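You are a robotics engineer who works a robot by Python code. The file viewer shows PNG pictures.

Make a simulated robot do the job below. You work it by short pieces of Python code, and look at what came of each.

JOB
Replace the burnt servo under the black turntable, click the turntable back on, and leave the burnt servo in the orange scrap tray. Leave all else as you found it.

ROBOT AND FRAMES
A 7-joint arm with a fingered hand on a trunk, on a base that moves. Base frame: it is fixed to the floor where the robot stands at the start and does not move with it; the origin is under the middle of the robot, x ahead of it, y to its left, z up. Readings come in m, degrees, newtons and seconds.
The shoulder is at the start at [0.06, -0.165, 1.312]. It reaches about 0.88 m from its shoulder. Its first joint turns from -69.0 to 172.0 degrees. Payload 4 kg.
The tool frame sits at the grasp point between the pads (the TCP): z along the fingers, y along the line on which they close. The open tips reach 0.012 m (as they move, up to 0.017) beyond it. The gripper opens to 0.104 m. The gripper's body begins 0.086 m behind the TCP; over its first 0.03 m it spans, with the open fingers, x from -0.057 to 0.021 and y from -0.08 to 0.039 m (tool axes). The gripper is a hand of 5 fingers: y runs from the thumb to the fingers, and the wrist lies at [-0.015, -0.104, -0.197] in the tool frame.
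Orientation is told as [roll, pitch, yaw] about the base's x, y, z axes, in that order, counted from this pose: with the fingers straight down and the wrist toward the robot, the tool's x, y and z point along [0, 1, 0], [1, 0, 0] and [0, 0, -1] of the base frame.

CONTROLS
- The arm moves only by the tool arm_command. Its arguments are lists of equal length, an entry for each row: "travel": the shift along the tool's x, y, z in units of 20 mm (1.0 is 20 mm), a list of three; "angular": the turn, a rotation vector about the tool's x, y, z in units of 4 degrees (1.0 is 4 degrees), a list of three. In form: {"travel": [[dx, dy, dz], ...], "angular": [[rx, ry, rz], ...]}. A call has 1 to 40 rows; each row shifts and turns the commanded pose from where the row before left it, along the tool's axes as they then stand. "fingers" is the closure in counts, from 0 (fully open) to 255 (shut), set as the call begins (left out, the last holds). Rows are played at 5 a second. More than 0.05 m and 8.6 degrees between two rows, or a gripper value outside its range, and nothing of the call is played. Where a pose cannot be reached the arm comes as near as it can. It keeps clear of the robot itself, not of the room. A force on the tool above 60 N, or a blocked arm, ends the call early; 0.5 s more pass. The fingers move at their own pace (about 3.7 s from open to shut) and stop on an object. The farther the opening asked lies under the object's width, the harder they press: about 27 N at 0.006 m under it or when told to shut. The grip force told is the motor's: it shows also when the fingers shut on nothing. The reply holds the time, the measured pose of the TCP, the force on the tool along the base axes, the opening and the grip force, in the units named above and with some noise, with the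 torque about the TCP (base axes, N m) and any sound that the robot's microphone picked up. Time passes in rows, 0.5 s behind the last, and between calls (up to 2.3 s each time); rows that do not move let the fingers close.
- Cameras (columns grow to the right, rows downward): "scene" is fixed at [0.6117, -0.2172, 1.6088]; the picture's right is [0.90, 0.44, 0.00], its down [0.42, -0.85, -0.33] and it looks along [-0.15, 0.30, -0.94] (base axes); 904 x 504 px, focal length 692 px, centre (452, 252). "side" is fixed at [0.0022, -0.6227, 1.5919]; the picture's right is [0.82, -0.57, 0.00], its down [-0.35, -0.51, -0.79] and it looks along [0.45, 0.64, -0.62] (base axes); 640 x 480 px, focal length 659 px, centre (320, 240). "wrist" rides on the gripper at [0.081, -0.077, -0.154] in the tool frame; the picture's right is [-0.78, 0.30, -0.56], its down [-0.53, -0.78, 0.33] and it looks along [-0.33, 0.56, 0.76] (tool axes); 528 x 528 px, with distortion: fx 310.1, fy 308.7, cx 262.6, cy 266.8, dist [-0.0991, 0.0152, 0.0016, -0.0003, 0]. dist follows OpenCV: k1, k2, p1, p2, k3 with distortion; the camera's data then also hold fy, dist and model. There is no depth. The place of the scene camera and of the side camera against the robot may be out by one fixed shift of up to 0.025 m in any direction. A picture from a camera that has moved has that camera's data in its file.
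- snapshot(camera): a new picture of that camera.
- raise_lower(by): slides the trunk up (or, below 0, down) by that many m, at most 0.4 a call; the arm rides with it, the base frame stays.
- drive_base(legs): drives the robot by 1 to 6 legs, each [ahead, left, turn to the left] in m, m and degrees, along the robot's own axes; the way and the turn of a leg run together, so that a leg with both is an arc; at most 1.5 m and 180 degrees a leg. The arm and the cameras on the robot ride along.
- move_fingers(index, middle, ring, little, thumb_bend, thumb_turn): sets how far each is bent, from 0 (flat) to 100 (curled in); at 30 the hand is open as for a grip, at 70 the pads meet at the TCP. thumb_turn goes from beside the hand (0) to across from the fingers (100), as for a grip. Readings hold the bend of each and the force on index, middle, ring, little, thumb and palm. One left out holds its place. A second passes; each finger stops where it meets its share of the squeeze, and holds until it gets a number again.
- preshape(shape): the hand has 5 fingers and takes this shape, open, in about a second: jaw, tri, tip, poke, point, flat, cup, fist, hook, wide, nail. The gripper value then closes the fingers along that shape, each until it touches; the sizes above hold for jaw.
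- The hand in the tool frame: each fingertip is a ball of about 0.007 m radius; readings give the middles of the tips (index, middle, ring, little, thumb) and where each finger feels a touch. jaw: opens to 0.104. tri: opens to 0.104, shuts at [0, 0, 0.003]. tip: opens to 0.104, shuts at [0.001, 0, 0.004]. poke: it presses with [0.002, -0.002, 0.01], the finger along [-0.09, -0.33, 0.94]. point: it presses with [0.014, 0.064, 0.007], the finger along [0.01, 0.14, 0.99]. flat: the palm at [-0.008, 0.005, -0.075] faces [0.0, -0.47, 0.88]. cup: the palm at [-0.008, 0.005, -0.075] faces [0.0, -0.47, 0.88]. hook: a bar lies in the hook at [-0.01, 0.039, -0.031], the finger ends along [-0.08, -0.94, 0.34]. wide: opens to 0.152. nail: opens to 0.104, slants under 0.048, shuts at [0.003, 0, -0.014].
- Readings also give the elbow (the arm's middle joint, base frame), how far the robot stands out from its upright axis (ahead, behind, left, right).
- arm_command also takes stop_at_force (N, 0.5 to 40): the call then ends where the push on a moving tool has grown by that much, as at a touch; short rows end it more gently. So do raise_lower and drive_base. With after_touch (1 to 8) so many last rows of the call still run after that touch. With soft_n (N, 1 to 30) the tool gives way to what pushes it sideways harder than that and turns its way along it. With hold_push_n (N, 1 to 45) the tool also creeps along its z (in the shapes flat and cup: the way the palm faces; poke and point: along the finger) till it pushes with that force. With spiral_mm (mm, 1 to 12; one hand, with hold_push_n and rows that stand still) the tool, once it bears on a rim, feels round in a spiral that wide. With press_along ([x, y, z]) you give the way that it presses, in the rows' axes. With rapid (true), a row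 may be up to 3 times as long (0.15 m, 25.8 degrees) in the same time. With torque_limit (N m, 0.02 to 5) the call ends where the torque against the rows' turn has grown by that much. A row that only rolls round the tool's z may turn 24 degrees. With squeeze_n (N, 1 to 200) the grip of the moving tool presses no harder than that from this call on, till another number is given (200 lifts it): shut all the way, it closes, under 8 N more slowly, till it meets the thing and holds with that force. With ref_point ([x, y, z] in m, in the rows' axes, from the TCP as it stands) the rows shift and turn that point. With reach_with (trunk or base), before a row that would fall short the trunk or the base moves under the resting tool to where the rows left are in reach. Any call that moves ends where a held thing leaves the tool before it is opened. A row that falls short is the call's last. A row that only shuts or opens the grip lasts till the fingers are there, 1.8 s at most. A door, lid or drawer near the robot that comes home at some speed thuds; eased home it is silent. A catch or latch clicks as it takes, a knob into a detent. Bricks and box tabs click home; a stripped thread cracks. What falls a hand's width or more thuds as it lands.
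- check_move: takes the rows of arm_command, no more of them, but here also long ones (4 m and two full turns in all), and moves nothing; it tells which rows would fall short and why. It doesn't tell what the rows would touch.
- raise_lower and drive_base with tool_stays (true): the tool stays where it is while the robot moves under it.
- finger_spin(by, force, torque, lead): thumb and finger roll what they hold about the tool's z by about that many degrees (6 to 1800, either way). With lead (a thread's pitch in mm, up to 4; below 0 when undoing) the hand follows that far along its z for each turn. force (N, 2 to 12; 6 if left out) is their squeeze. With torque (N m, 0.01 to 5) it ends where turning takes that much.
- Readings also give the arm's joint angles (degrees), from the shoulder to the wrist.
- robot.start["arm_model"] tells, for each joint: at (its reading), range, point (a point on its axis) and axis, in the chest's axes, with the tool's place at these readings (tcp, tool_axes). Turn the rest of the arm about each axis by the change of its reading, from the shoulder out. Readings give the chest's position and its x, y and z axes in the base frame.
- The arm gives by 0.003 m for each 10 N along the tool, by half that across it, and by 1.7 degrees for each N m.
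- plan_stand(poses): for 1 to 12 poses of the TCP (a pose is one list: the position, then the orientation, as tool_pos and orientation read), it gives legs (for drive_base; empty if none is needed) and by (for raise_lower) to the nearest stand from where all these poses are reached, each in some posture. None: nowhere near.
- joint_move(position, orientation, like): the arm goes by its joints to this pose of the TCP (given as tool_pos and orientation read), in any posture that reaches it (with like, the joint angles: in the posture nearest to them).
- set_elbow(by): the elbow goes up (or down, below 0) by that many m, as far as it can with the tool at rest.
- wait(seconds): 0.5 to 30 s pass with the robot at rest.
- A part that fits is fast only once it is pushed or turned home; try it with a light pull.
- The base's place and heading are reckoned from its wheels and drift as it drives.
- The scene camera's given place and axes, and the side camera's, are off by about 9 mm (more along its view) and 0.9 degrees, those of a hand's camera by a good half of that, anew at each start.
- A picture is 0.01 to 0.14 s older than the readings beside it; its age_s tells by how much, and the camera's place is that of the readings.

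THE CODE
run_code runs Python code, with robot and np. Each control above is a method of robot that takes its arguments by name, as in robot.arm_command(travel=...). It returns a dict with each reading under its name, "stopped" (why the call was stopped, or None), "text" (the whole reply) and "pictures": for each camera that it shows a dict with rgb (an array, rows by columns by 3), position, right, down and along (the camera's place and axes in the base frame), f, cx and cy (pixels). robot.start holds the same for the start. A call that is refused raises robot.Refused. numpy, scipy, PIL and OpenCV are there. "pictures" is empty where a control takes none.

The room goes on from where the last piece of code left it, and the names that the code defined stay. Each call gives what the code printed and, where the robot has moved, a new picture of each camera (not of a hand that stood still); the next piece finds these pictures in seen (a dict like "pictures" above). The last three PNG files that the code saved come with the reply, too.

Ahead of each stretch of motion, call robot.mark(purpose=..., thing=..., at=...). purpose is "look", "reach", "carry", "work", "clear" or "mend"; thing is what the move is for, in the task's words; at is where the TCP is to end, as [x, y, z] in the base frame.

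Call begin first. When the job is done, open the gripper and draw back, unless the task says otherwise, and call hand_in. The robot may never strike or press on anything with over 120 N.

Request:
begin()

```text
The code runs in /workdir/runs/start0.
t: 0.0
tool_pos: [0.2605, 0.1712, 0.9388]
orientation: [-0.1, 0.0, -0.1]
ft_force: [0.8, 1.1, 0.9]
torque: [0.01, -0.01, -0.01]
gripper_width: 0.1038
finger_force: 0.1
shape: jaw
bend: [30.0, 30.0, 30.0, 30.0, 30.0, 97.0]
finger forces: [0.0, 0.1, 0.0, 0.1, 0.1, 0.0]
fingertips: [[0.0067, 0.0575, 0.003], [-0.0108, 0.0588, 0.0032], [-0.0279, 0.0585, -0.0001], [-0.0427, 0.057, -0.0187], [0.0, -0.0589, 0.0022]]
joint angles: [-8.0, -9.7, -67.5, 117.1, -45.3, -100.1, 48.1]
elbow: [0.0199, -0.0894, 0.9831]
trunk travel left (down, up): [-0.807, 0.103]
robot x, y, heading: [-0.0036, 0.0018, 0.0]
stands out: [0.337, 0.24, 0.24, 0.24]
chest position: [0.0013, -0.0004, 1.3119]
chest axes: [[1.0, 0.0, -0.0004], [0.0, 1.0, 0.0002], [0.0004, -0.0002, 1.0]]
at 0 s; pictures: scene, wrist, side
```

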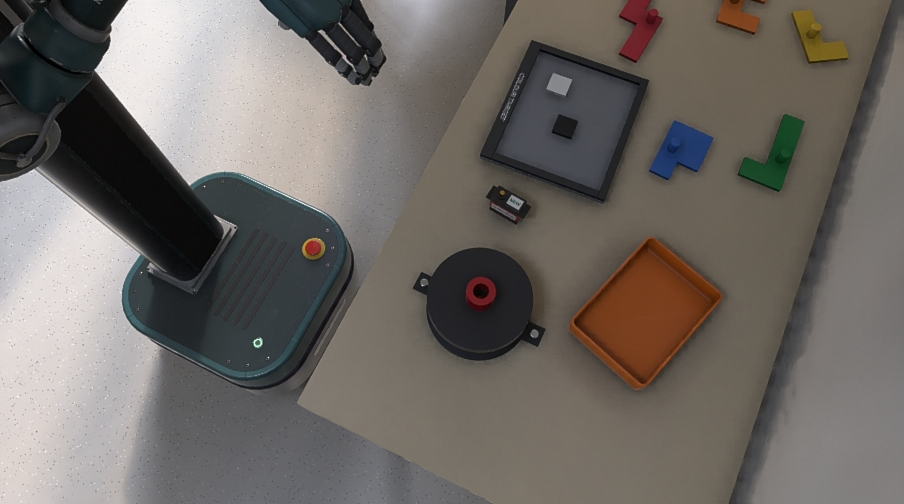

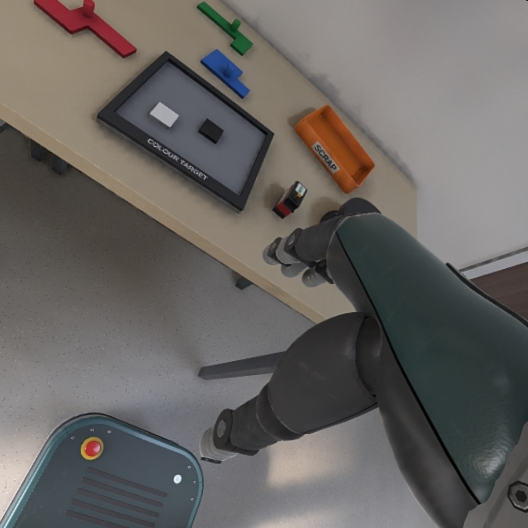

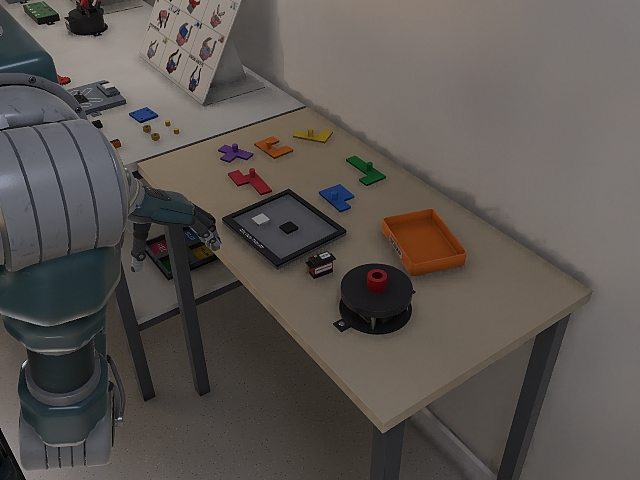

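```python
from PIL import Image
import cv2, json
print(robot.start.keys())
print(robot.start['text'])
print(robot.start['arm_model'])
P=robot.start['pictures']
for k,v in P.items():
    print(k,{a:b for a,b in v.items() if a!='rgb'})
def crop(pic,box,s,name):
    im=Image.fromarray(pic['rgb'] if isinstance(pic,dict) else pic).crop(box)
    im=im.resize((int(im.width*s),int(im.height*s)),Image.BICUBIC); im.save(name)
crop(P['scene'],(400,170,600,380),5,'a.png')
crop(P['side'],(290,230,440,350),7,'b.png')
crop(P['wrist'],(240,150,400,260),6,'c.png')
```

```text
dict_keys(['stopped', 'text', 't', 'tool_pos', 'orientation', 'ft_force', 'torque', 'gripper_width', 'finger_force', 'shape', 'bend', 'finger forces', 'fingertips', 'joint angles', 'elbow', 'trunk travel left (down, up)', 'robot x, y, heading', 'stands out', 'chest position', 'chest axes', 'pictures', 'arm_model'])
t: 0.0
tool_pos: [0.2605, 0.1712, 0.9388]
orientation: [-0.1, 0.0, -0.1]
ft_force: [0.8, 1.1, 0.9]
torque: [0.01, -0.01, -0.01]
gripper_width: 0.1038
finger_force: 0.1
shape: jaw
bend: [30.0, 30.0, 30.0, 30.0, 30.0, 97.0]
finger forces: [0.0, 0.1, 0.0, 0.1, 0.1, 0.0]
fingertips: [[0.0067, 0.0575, 0.003], [-0.0108, 0.0588, 0.0032], [-0.0279, 0.0585, -0.0001], [-0.0427, 0.057, -0.0187], [0.0, -0.0589, 0.0022]]
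joint angles: [-8.0, -9.7, -67.5, 117.1, -45.3, -100.1, 48.1]
elbow: [0.0199, -0.0894, 0.9831]
trunk travel left (down, up): [-0.807, 0.103]
robot x, y, heading: [-0.0036, 0.0018, 0.0]
stands out: [0.337, 0.24, 0.24, 0.24]
chest position: [0.0013, -0.0004, 1.3119]
chest axes: [[1.0, 0.0, -0.0004], [0.0, 1.0, 0.0002], [0.0004, -0.0002, 1.0]]
{'at': [-8.03, -9.75, -67.51, 117.12, -45.27, -100.08, 48.14], 'range': [[-66.0, 170.0], [-23.0, 147.0], [-147.0, 147.0], [2.0, 144.0], [-164.0, 164.0], [-115.0, 115.0], [-172.0, 172.0]], 'point': [[0.0595, -0.0947, -0.0001], [0.0595, -0.1647, 0.0], [0.0455, -0.1475, -0.0996], [0.0209, -0.089, -0.3298], [0.065, -0.0026, -0.2915], [0.1562, 0.157, -0.175], [0.1893, 0.157, -0.2189]], 'axis': [[0.0, -1.0, 0.0002], [-0.9903, 0.0, 0.1392], [-0.1372, 0.1691, -0.976], [0.9059, -0.3771, -0.1927], [0.4191, 0.7334, 0.5352], [0.5946, -0.6672, 0.4486], [0.6022, -0.0002, -0.7984]], 'slides': [False, False, False, False, False, False, False], 'tcp': [0.2607, 0.1719, -0.3722], 'tool_axes': [[-0.0001, 1.0, -0.0003], [1.0, 0.0001, 0.0004], [0.0004, -0.0003, -1.0]]}
scene {'position': array([ 0.6117, -0.2172,  1.6088]), 'right': array([0.8966, 0.4429, 0.    ]), 'down': array([ 0.4179, -0.8458, -0.3316]), 'along': array([-0.1469,  0.2973, -0.9434]), 'f': 692.4, 'cx': 452.0, 'cy': 252.0, 'age_s': 0.096}
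wrist {'position': array([0.1835, 0.2535, 1.0927]), 'right': array([ 0.2948, -0.7766,  0.5569]), 'down': array([-0.7769, -0.534 , -0.3336]), 'along': array([ 0.5564, -0.3343, -0.7608]), 'f': 310.1, 'cx': 262.6, 'cy': 266.8, 'fy': 308.7, 'dist': array([-0.0991,  0.0152,  0.0016, -0.0003,  0.    ]), 'model': 'radial', 'age_s': 0.092}
side {'position': array([ 0.0022, -0.6227,  1.5919]), 'right': array([ 0.8214, -0.5704,  0.    ]), 'down': array([-0.3533, -0.5088, -0.785 ]), 'along': array([ 0.4478,  0.6448, -0.6195]), 'f': 659.4, 'cx': 320.0, 'cy': 240.0, 'age_s': 0.107}
at 0 s; pictures: a.png, b.png, c.png
```

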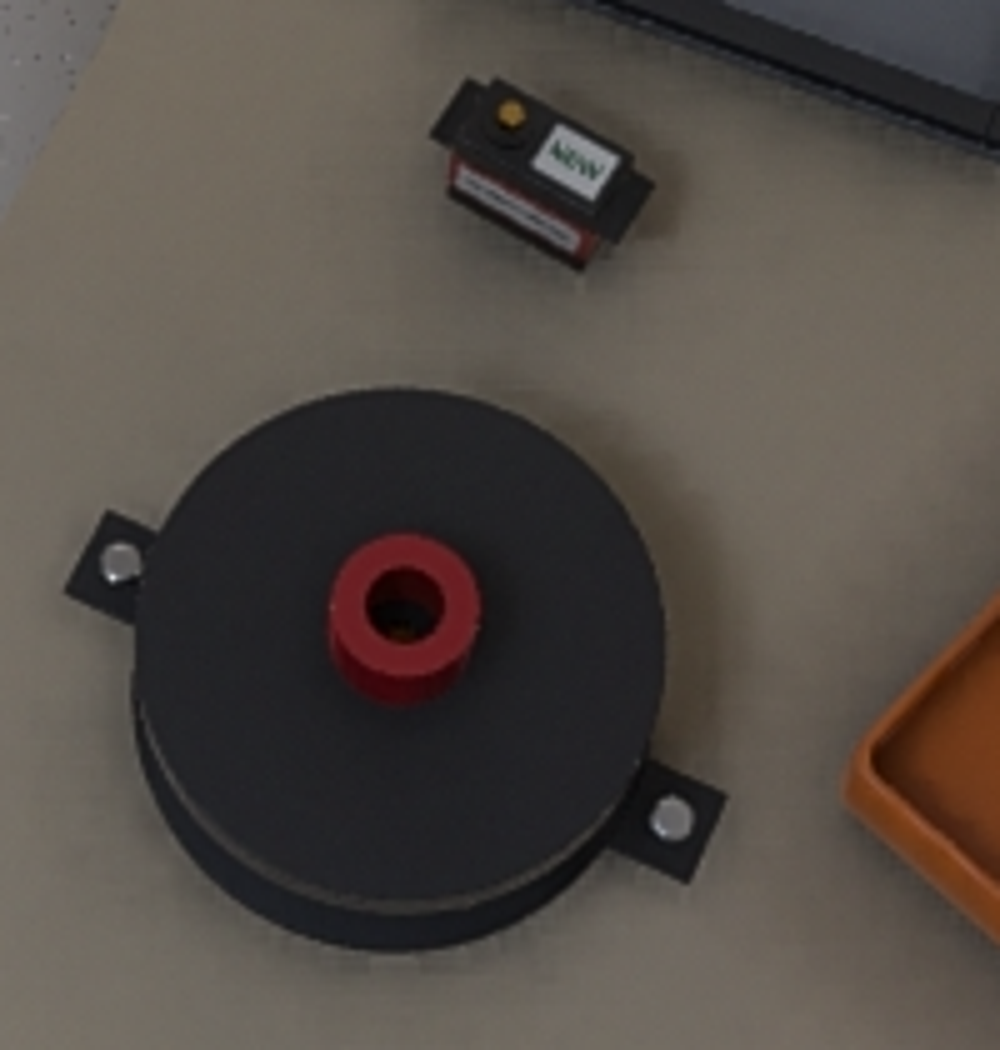

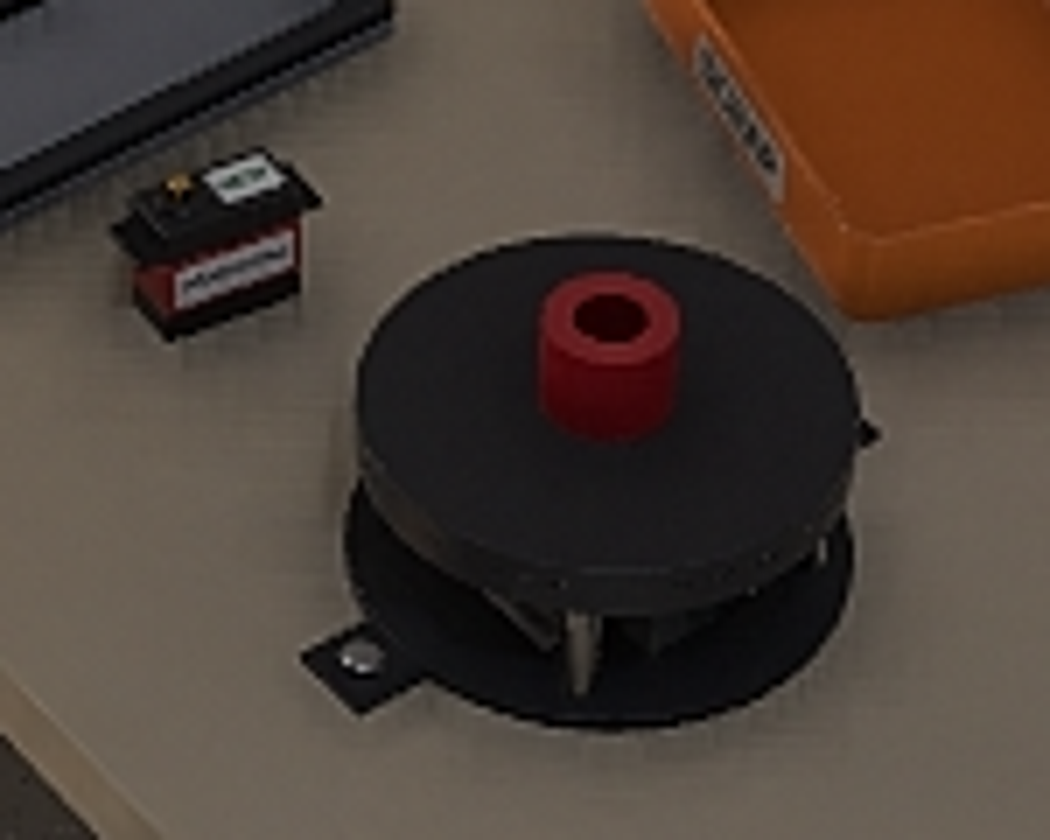

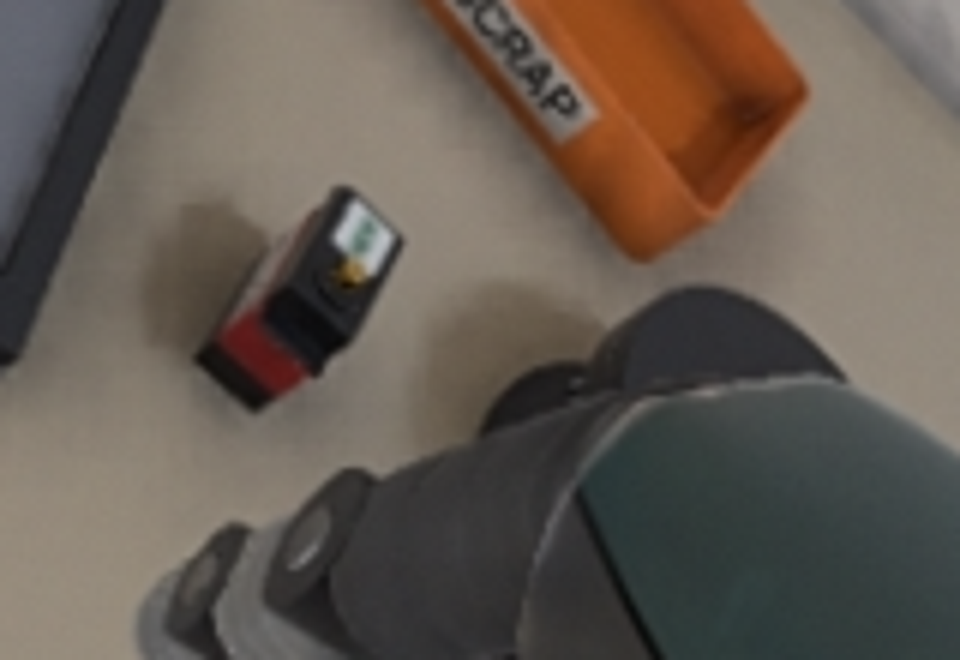

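```python
from scipy.spatial.transform import Rotation as Rot
from scipy.optimize import least_squares
def snap(cam,n=4):
    ps=[robot.snapshot(camera=cam) for _ in range(n)]
    p=dict(ps[-1]['pictures'][cam])
    p['rgb']=np.mean([q['pictures'][cam]['rgb'].astype(float) for q in ps],0).round().astype(np.uint8)
    for k in ('position','right','down','along'):
        p[k]=np.mean([q['pictures'][cam][k] for q in ps],0)
    p['reply']={k:v for k,v in ps[-1].items() if k!='pictures'}
    return p
def camR(p): return np.array([p['right'],p['down'],p['along']])
def ray(p,uv):
    u,v=uv
    if 'dist' in p:
        K=np.array([[p['f'],0,p['cx']],[0,p['fy'],p['cy']],[0,0,1]])
        x,y=cv2.undistortPoints(np.array([[[u,v]]],float),K,np.array(p['dist'],float))[0,0]
    else: x,y=(u-p['cx'])/p['f'],(v-p['cy'])/p['f']
    d=camR(p).T@np.array([x,y,1]); return np.array(p['position']),d/np.linalg.norm(d)
def proj(p,X):
    X=np.atleast_2d(X); c=(X-p['position'])@camR(p).T
    x,y=c[:,0]/c[:,2],c[:,1]/c[:,2]
    if 'dist' in p:
        k1,k2,p1,p2,k3=p['dist']; r=x*x+y*y; s=1+k1*r+k2*r*r+k3*r**3
        x,y=x*s+2*p1*x*y+p2*(r+2*x*x), y*s+p1*(r+2*y*y)+2*p2*x*y
    return np.squeeze(np.c_[p['f']*x+p['cx'],p.get('fy',p['f'])*y+p['cy']])
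def onz(p,uv,z):
    o,d=ray(p,uv); return o+d*(z-o[2])/d[2]
def tri(obs):
    A=np.zeros((3,3));b=np.zeros(3)
    rs=[ray(p,uv) for p,uv in obs]
    for o,d in rs:
        M=np.eye(3)-np.outer(d,d);A+=M;b+=M@o
    X=np.linalg.solve(A,b)
    return X,[round(float(np.linalg.norm(np.cross(X-o,d))),4) for o,d in rs]
def crop(pic,box,s,name,g=1.0,pts=None):
    a=pic['rgb'] if isinstance(pic,dict) else pic
    a=(255*(a/255.)**g).astype(np.uint8)
    im=Image.fromarray(a).crop(box)
    im=np.array(im.resize((int(im.width*s),int(im.height*s)),Image.BICUBIC))
    if pts is not None:
        for u,v in np.atleast_2d(pts):
            cv2.circle(im,(int(round((u+.5-box[0])*s)),int(round((v+.5-box[1])*s))),2,(0,255,0),-1)
    Image.fromarray(im).save(name)
S0={c:snap(c,6) for c in ('scene','side','wrist')}
print(S0['wrist']['reply']['text'])
crop(S0['scene'],(440,0,904,400),2.6,'a.png',0.7)
crop(S0['side'],(200,110,480,350),4.5,'b.png',0.7)
crop(S0['wrist'],(20,0,420,260),3.2,'c.png',0.7)
```

```text
taken
at 0 s; pictures: a.png, b.png, c.png
```

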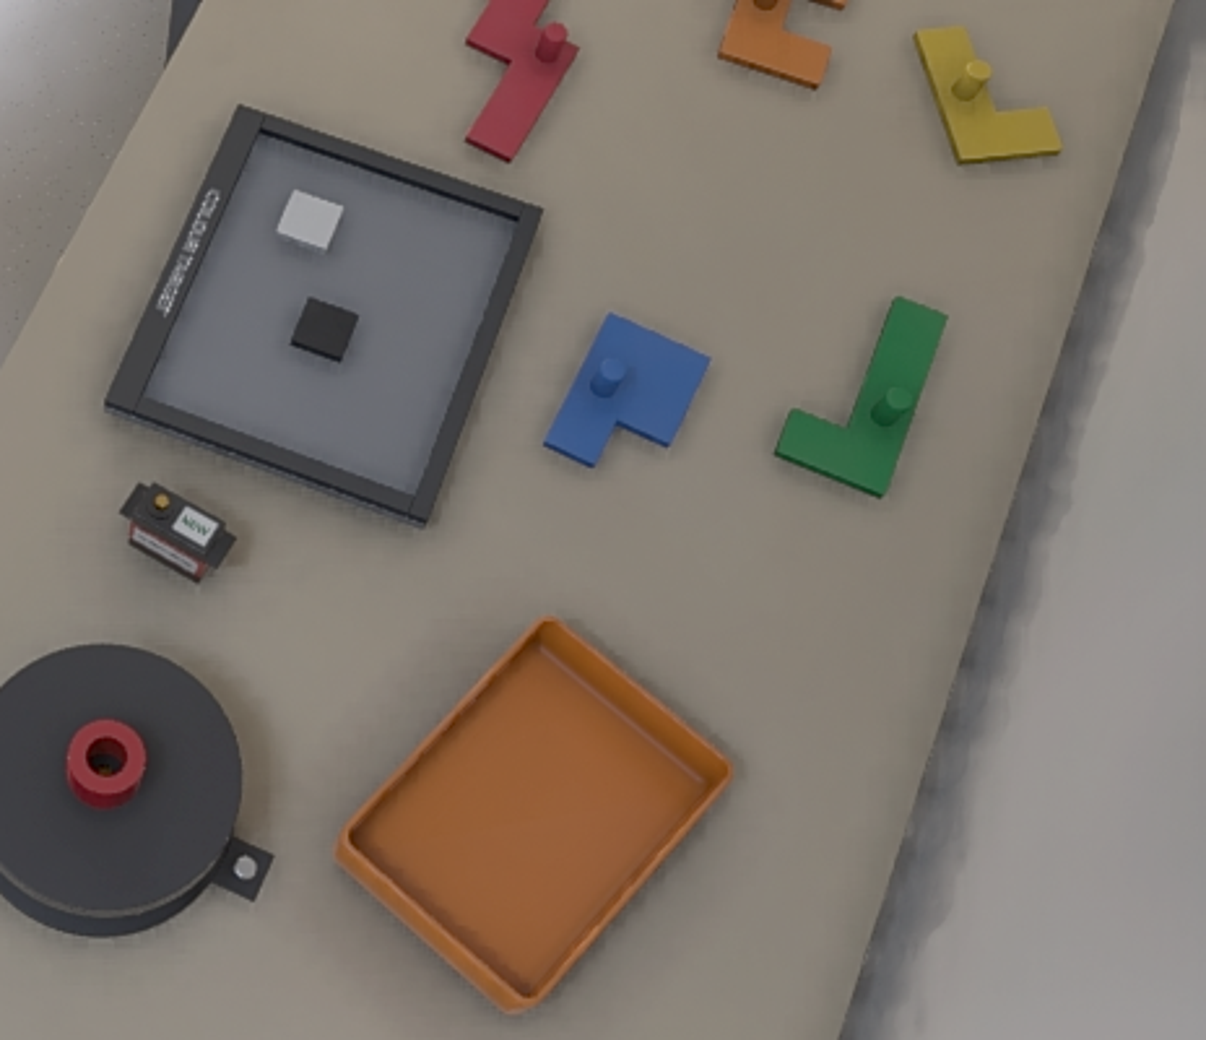

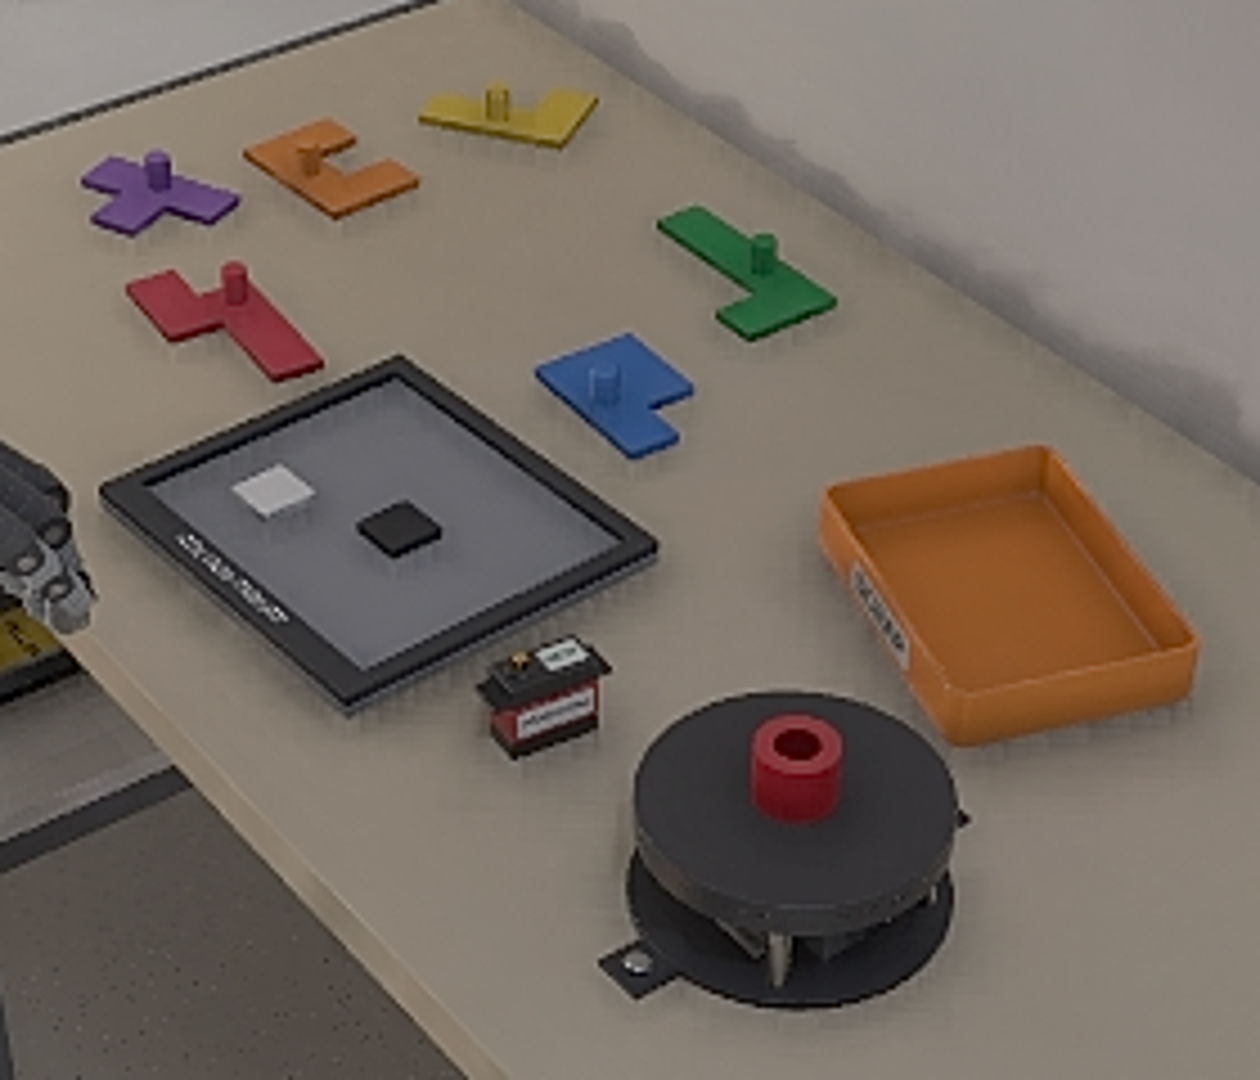

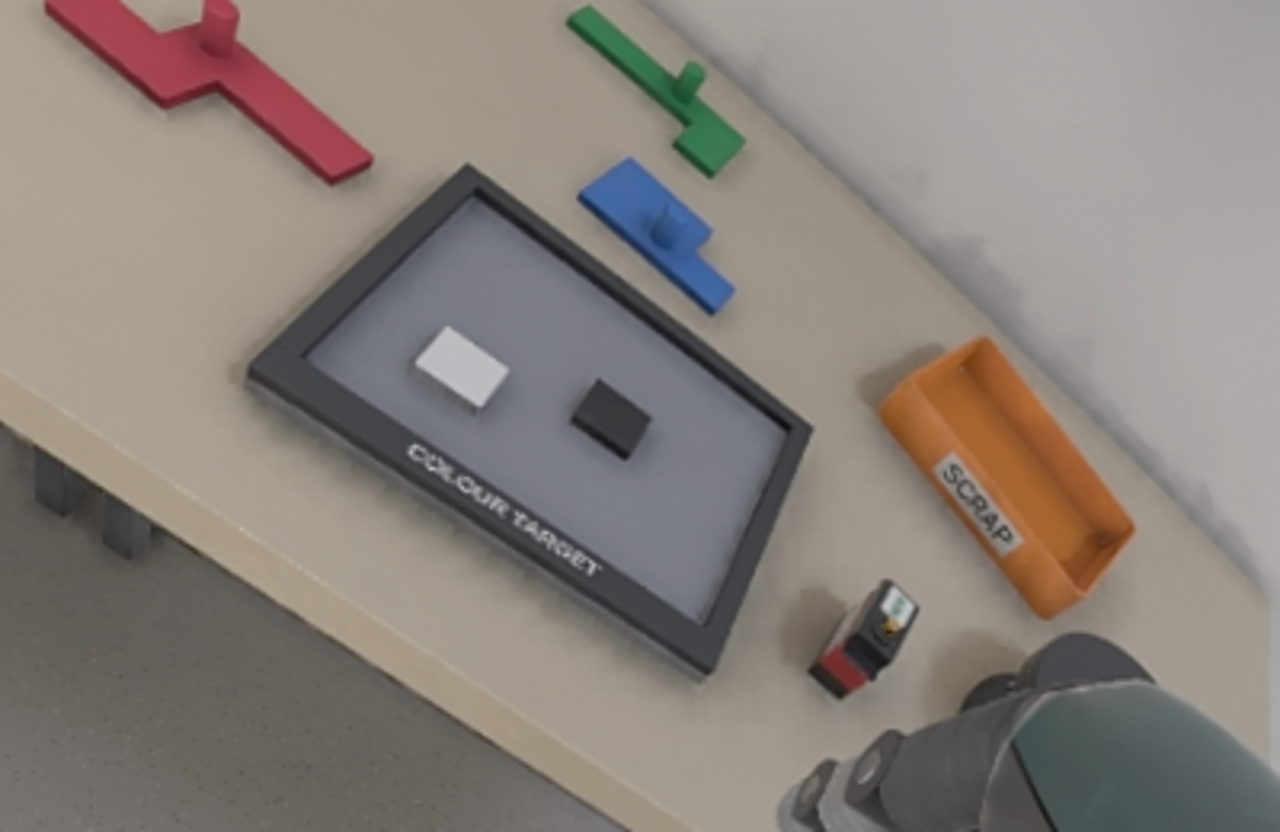

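```python
R0=np.array([[0,1,0],[1,0,0],[0,0,-1]],float).T
def toolR(ori): return Rot.from_euler('xyz',ori,degrees=True).as_matrix()@R0
def oriOf(R): return Rot.from_matrix(R@R0.T).as_euler('xyz',degrees=True)
st=robot.start
tips=np.array(st['tool_pos'])+np.array(st['fingertips'])@toolR(st['orientation']).T
def crop(pic,box,s,name,g=1.0,pts=None,lines=None):
    a=pic['rgb'] if isinstance(pic,dict) else pic
    a=(255*(a/255.)**g).astype(np.uint8)
    im=Image.fromarray(a).crop(box)
    im=np.array(im.resize((int(im.width*s),int(im.height*s)),Image.BICUBIC))
    if pts is not None:
        for u,v in np.atleast_2d(pts):
            cv2.circle(im,(int(round((u-box[0])*s)),int(round((v-box[1])*s))),2,(0,255,0),-1)
    if lines is not None:
        for L in lines:
            q=((np.array(L)-box[:2])*s).round().astype(np.int32)
            cv2.polylines(im,[q],False,(0,255,255),1)
    Image.fromarray(im).save(name)
crop(S0['scene'],(300,10,400,100),9,'a.png',0.7,proj(S0['scene'],tips))
crop(S0['side'],(115,190,235,290),9,'b.png',0.7,proj(S0['side'],tips))
crop(S0['wrist'],(170,200,380,480),4,'c.png',0.7,proj(S0['wrist'],tips))
print(S0['wrist']['reply'])
```

```text
{'stopped': None, 'text': 'taken', 'taken': ''}
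at 0 s; pictures: a.png, b.png, c.png
```

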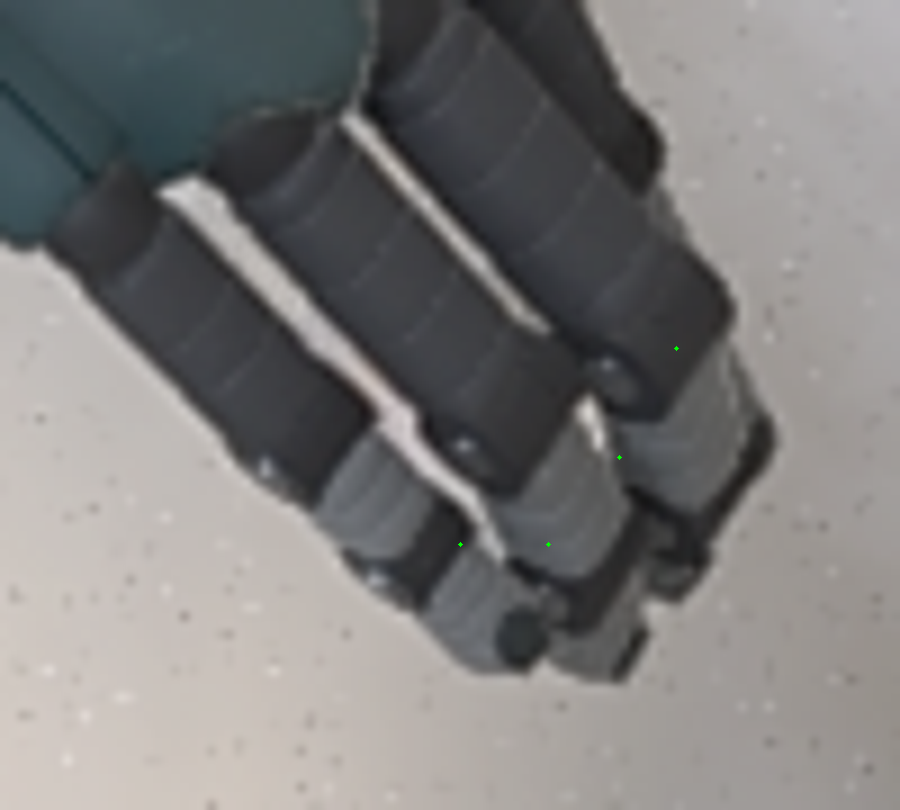

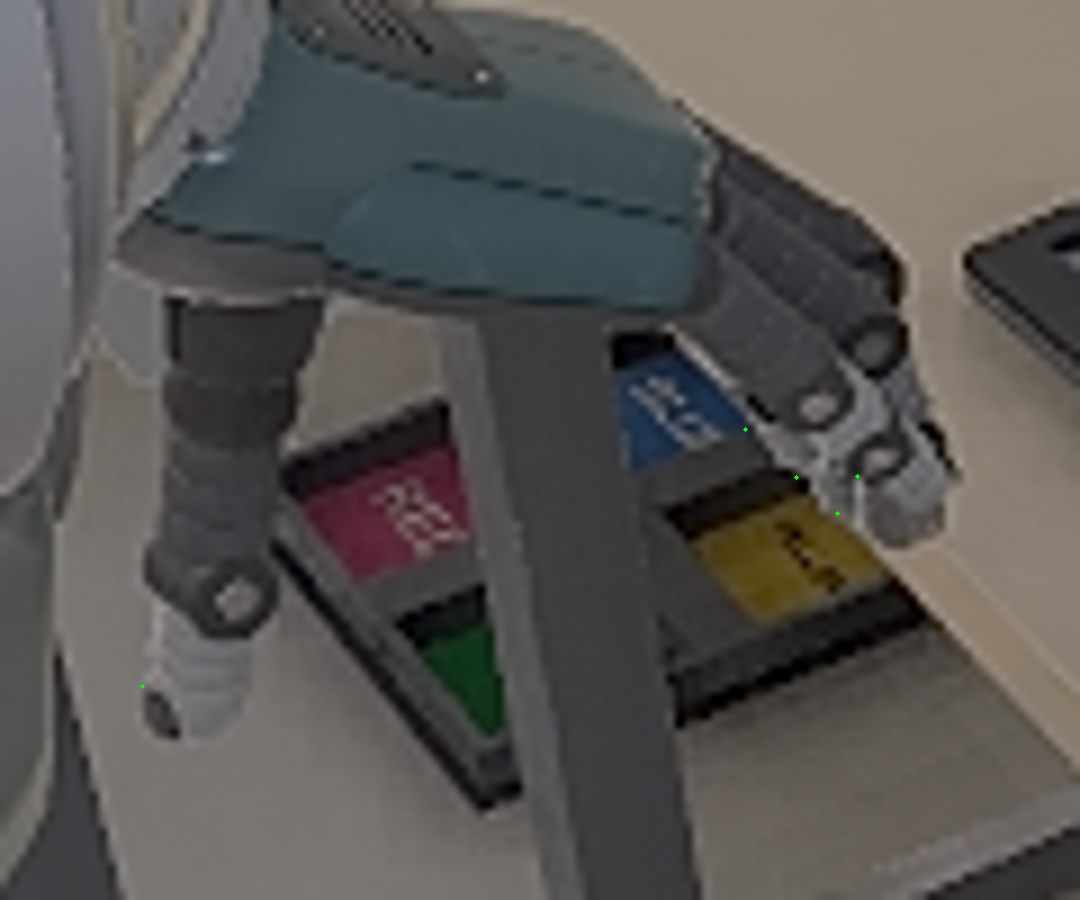

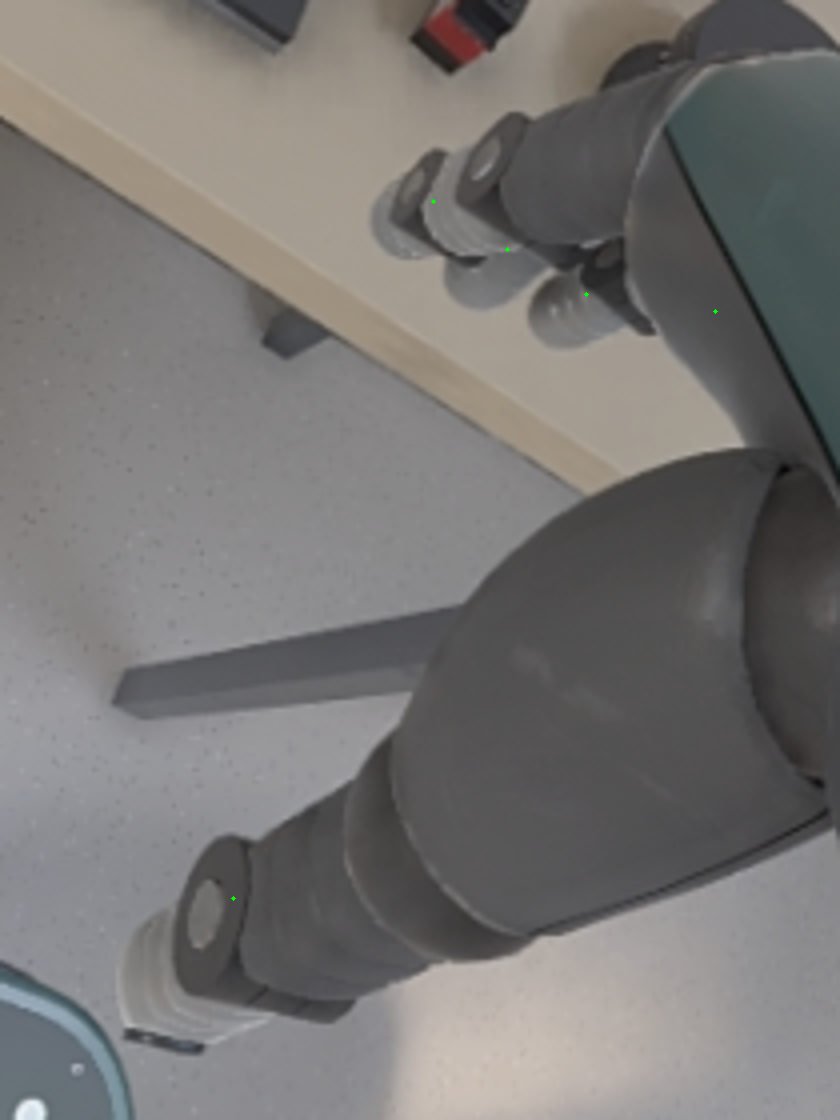

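```python
def cv(box,s): return lambda x,y:(box[0]+x/s,box[1]+y/s)
a=cv((440,0),2.6); b=cv((200,110),4.5); c=cv((20,0),3.2)
views={'scene':S0['scene'],'side':S0['side'],'w0':S0['wrist']}
OBS=[] # (point, view, uv, sigma)
def add(n,sg=0.5,**k):
    for v,uv in k.items(): OBS.append((n,v,np.array(uv,float),sg))
add('F1',scene=a(240,105),side=b(100,487),w0=c(248,366))
add('F2',scene=a(543,208),side=b(399,354),w0=c(468,164))
add('F3',scene=a(426,517),side=b(659,542),w0=c(814,428))
add('F4',scene=a(105,401),side=b(348,702),w0=c(711,668))
add('white',scene=a(311,219),side=b(274,490),w0=c(462,366))
add('black',scene=a(325,326),side=b(399,525),w0=c(611,416))
add('spl',scene=a(161.5,500),side=b(519,657),w0=c(893,625))
add('rk',scene=a(553,35),side=b(234,270))
add('bk',scene=a(611,369),side=b(604,370),w0=c(672,213))
add('gk',scene=a(898,398),side=b(763,241),w0=c(694,68))
add('yk',scene=a(977,71),side=b(497,89))
add('hub',scene=a(107,757),side=b(797,743))
add('boltL',scene=(424,282.4),side=b(637,960))
add('tc',1.0,scene=(297.5,403),side=(383,428))
add('r1',scene=a(467,140),side=b(277,376),w0=c(330,178))
add('r2',scene=a(509,157),side=b(323,363),w0=c(373,158))
add('b1',scene=a(544,443),side=b(634,453),w0=c(714,308))
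add('b2',scene=a(610,313),side=b(535,372),w0=c(579,194))
add('b3',scene=a(711,358),side=b(630,334),w0=c(630,157))
add('g1',scene=a(775,451),side=b(749,335),w0=c(712,172))
add('g2',scene=a(882,492),side=b(836,299),w0=c(745,141))
add('g3',scene=a(897,296),side=b(657,223),w0=c(567,19))
add('g4',scene=a(947,316),side=b(698,205),w0=c(589,5))
KN=[] # known 3d points: (X, view, uv, sigma)
a2=cv((300,10),9);b2=cv((115,190),9);c2=cv((170,200),4)
KN+=[(tips[3],'scene',a2(495,625),2),(tips[2],'scene',a2(590,635),2),(tips[4],'side',b2(205,695),2),(tips[3],'side',b2(900,505),2),
     (tips[0],'w0',c2(411,220),3),(tips[1],'w0',c2(485,268),3),(tips[2],'w0',c2(570,308),3),(tips[4],'w0',c2(185,965),8)]
LEVEL=[['F1','F2','F3','F4'],['r1','r2','b1','b2','b3','g1','g2','g3','g4'],['rk','bk','gk','yk'],['white','black']]
def corr(p,d):
    q=dict(p); R=camR(p)
    q['position']=np.array(p['position'])+R.T@d[:3]
    U,_,Vt=np.linalg.svd(R); R=U@Vt
    Rn=Rot.from_rotvec(d[3:6]).as_matrix().T@R
    q['right'],q['down'],q['along']=Rn
    return q
def kind(v): return 'scene' if v.startswith('scene') else 'side' if v.startswith('side') else 'wrist'
D={'scene':np.zeros(6),'side':np.zeros(6),'wrist':np.zeros(6)}
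def bundle(verbose=True):
    names=sorted({o[0] for o in OBS if sum(1 for q in OBS if q[0]==o[0])>1})
    X0=[tri([(views[v],uv) for n_,v,uv,s in OBS if n_==n])[0] for n in names]
    wv=[v for v in views if kind(v)=='wrist']
    nw=len(wv)
    def unpack(x):
        d={'scene':x[:6],'side':x[6:12],'wrist':x[12:18]}
        V={v:corr(p,d[kind(v)]) for v,p in views.items()}
        for i,v in enumerate(wv): V[v]=corr(V[v],x[21+6*i:27+6*i])
        return d,V,dict(zip(names,x[21+6*nw:].reshape(-1,3)))
    def res(x):
        d,V,X=unpack(x); r=[]
        for n,v,uv,s in OBS:
            if n in X: r+=list((proj(V[v],X[n])-uv)/s)
        for Xk,v,uv,s in KN: r+=list((proj(V[v],Xk)-uv)/s)
        sh=x[18:21]; r+=list(sh/0.012)
        for k in ('scene','side'):
            r+=list((d[k][:3]-camR(views[k])@sh)/np.array([.005,.005,.009]))+list(d[k][3:]/np.radians(.55))
        r+=list(d['wrist'][:3]/np.array([.003,.003,.005]))+list(d['wrist'][3:]/np.radians(.35))
        for i in range(nw): r+=list(x[21+6*i:24+6*i]/0.0004)+list(x[24+6*i:27+6*i]/np.radians(.08))
        for L in LEVEL:
            z=np.array([X[n][2] for n in L if n in X]); r+=list((z-z.mean())/0.0003)
        return np.array(r)
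    s=least_squares(res,np.r_[np.zeros(21+6*nw),np.ravel(X0)],loss='soft_l1',f_scale=2,x_scale=0.01)
    d,V,X=unpack(s.x); D.update(d)
    C=np.sqrt(np.diag(np.linalg.inv(s.jac.T@s.jac)))
    if verbose:
        print('cost',s.cost,len(s.fun))
        for k in d: print(k,(d[k][:3]*1000).round(1),np.degrees(d[k][3:]).round(2))
        for i,n in enumerate(names):
            print(n,X[n].round(4),(C[21+6*nw+3*i:24+6*nw+3*i]*1000).round(1),{v:(proj(V[v],X[n])-uv).round(1).tolist() for n_,v,uv,sg in OBS if n_==n})
        for Xk,v,uv,sg in KN: print(v,(proj(V[v],Xk)-uv).round(1))
    return V,X
V,X=bundle()
```

```text
cost 27.295856003210222 190
scene [-2.9 -8.   3.5] [ 0.25 -0.19  0.18]
side [-5.8  0.3 -9.3] [-0.05 -0.17  0.58]
wrist [ 5.5 -4.   8.4] [-0.19 -0.31 -0.16]
F1 [0.4391 0.3685 0.8096] [2.2 2.8 2.2] {'scene': [-0.3, -0.1], 'side': [-0.0, -0.1], 'w0': [0.2, -0.3]}
F2 [0.6057 0.3785 0.8098] [3.7 3.2 2.2] {'scene': [-0.2, 0.3], 'side': [0.3, 0.1], 'w0': [-0.3, -0.2]}
F3 [0.6173 0.19   0.8098] [3.5 2.  2.2] {'scene': [0.1, 0.7], 'side': [-0.3, -0.0], 'w0': [-0.6, 0.0]}
F4 [0.4509 0.1797 0.8096] [2.  1.5 2.2] {'scene': [0.4, -0.1], 'side': [-0.4, -0.6], 'w0': [0.3, 0.5]}
b1 [0.655  0.2592 0.8005] [3.9 2.4 2.5] {'scene': [0.6, -0.3], 'side': [-0.3, 0.2], 'w0': [0.2, 0.7]}
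b2 [0.6583 0.3419 0.8004] [4.1 3.  2.5] {'scene': [-0.4, 0.2], 'side': [0.0, -0.6], 'w0': [0.1, -0.3]}
b3 [0.7133 0.3397 0.8005] [4.6 3.2 2.5] {'scene': [-0.1, 0.3], 'side': [0.2, -0.0], 'w0': [-0.4, -0.0]}
bk [0.6688 0.3014 0.818 ] [4.1 2.7 2.4] {'scene': [0.2, -0.3], 'side': [-0.2, 0.1], 'w0': [0.4, 0.1]}
black [0.5319 0.2659 0.8097] [2.8 2.1 2.2] {'scene': [-0.1, 0.1], 'side': [-0.2, 0.2], 'w0': [0.1, -0.3]}
boltL [ 0.4626 -0.0051  0.8048] [2.1 2.3 2.6] {'scene': [-0.0, -0.2], 'side': [0.2, 0.1]}
g1 [0.7588 0.3051 0.8005] [5.1 3.  2.5] {'scene': [0.2, -0.3], 'side': [0.0, 0.1], 'w0': [0.2, 0.3]}
g2 [0.8131 0.3056 0.8005] [5.6 3.2 2.5] {'scene': [-0.0, 0.4], 'side': [-0.2, 0.1], 'w0': [-0.4, -0.2]}
g3 [0.7865 0.4159 0.8003] [5.6 4.  2.5] {'scene': [-0.4, 0.0], 'side': [0.2, -0.4], 'w0': [0.3, -0.6]}
g4 [0.8131 0.4159 0.8005] [5.8 4.1 2.5] {'scene': [-0.0, -0.0], 'side': [0.2, -0.0], 'w0': [-0.2, 0.1]}
gk [0.8004 0.3475 0.818 ] [5.5 3.5 2.5] {'scene': [0.1, -0.1], 'side': [0.1, -0.2], 'w0': [-0.1, 0.4]}
hub [ 0.536  -0.0039  0.8733] [2.6 2.4 2.4] {'scene': [-0.0, -0.2], 'side': [0.3, 0.1]}
r1 [0.5543 0.409  0.8003] [3.3 3.4 2.5] {'scene': [0.1, -0.8], 'side': [-0.3, 0.3], 'w0': [0.8, -0.0]}
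r2 [0.5791 0.4067 0.8006] [3.5 3.4 2.5] {'scene': [0.2, 0.6], 'side': [-0.1, -0.3], 'w0': [-0.5, 0.4]}
rk [0.5725 0.4759 0.818 ] [3.6 4.1 2.5] {'scene': [0.1, -0.2], 'side': [0.1, 0.5]}
spl [0.5022 0.1288 0.841 ] [2.3 1.5 2. ] {'scene': [-0.2, 0.0], 'side': [0.0, 0.3], 'w0': [-0.0, -0.4]}
tc [ 0.3944 -0.1975  0.7901] [2.3 3.9 3.5] {'scene': [0.0, 0.1], 'side': [-0.2, -0.1]}
white [0.5009 0.3202 0.8098] [2.6 2.4 2.2] {'scene': [-0.1, 0.2], 'side': [0.0, 0.1], 'w0': [-0.1, -0.1]}
yk [0.7805 0.5517 0.818 ] [5.8 5.4 2.5] {'scene': [-0.0, -0.1], 'side': [0.2, -0.0]}
scene [0.2 1. ]
scene [-0.6 -0.3]
side [ 0.9 -0.3]
side [ 2. -3.]
w0 [-0.3 -0.5]
w0 [ 0.6 -0.1]
w0 [0.  1.5]
w0 [ 0.2 -2.1]
at 0 s; pictures: none, as the robot has not moved
```

```python
def circ(cx,cy,z,r,n=60):
    t=np.linspace(0,2*np.pi,n); return np.c_[cx+r*np.cos(t),cy+r*np.sin(t),np.full(n,z)]
h=X['hub']
Ls=[circ(h[0],h[1],h[2],.0165),circ(h[0],h[1],h[2]-.024,.0165),circ(h[0],h[1],h[2]-.024,.06),circ(h[0],h[1],h[2]-.038,.06),circ(h[0],h[1],.799,.062)]
crop(V['scene'],(405,235,555,370),8,'a.png',0.6,lines=[proj(V['scene'],L) for L in Ls])
crop(V['side'],(325,255,425,345),12,'b.png',0.6,lines=[proj(V['side'],L) for L in Ls])
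crop(V['side'],(295,245,425,345),10,'c.png',0.45)
for n,(p,q) in dict(t1=(a(548,618),b(825,490)),t2=(a(732,770),b(1045,447)),t3=(a(527,1003),b(1197,640)),t4=(a(342,836),b(955,694))).items():
    print(n,tri([(V['scene'],p),(V['side'],q)]))
print([onz(V['scene'],p,.795).round(3) for p in [(297.5,403),(490,503),(729,503),(890,0),(518,0)]], onz(V['side'],(591,291),.795))
```

```text
t1 (array([0.68652449, 0.16047309, 0.82547933]), [0.0003, 0.0003])
t2 (array([0.78684009, 0.12857613, 0.82491486]), [0.0006, 0.0006])
t3 (array([ 0.74062234, -0.01126955,  0.82941445]), [0.0005, 0.0005])
t4 (array([0.64084177, 0.0225712 , 0.82661246]), [0.0007, 0.0007])
[array([ 0.396, -0.197,  0.795]), array([ 0.642, -0.198,  0.795]), array([ 0.878, -0.081,  0.795]), array([0.867, 0.666, 0.795]), array([0.39 , 0.433, 0.795])] [ 0.87617153 -0.19037957  0.795     ]
at 0 s; pictures: a.png, b.png, c.png
```

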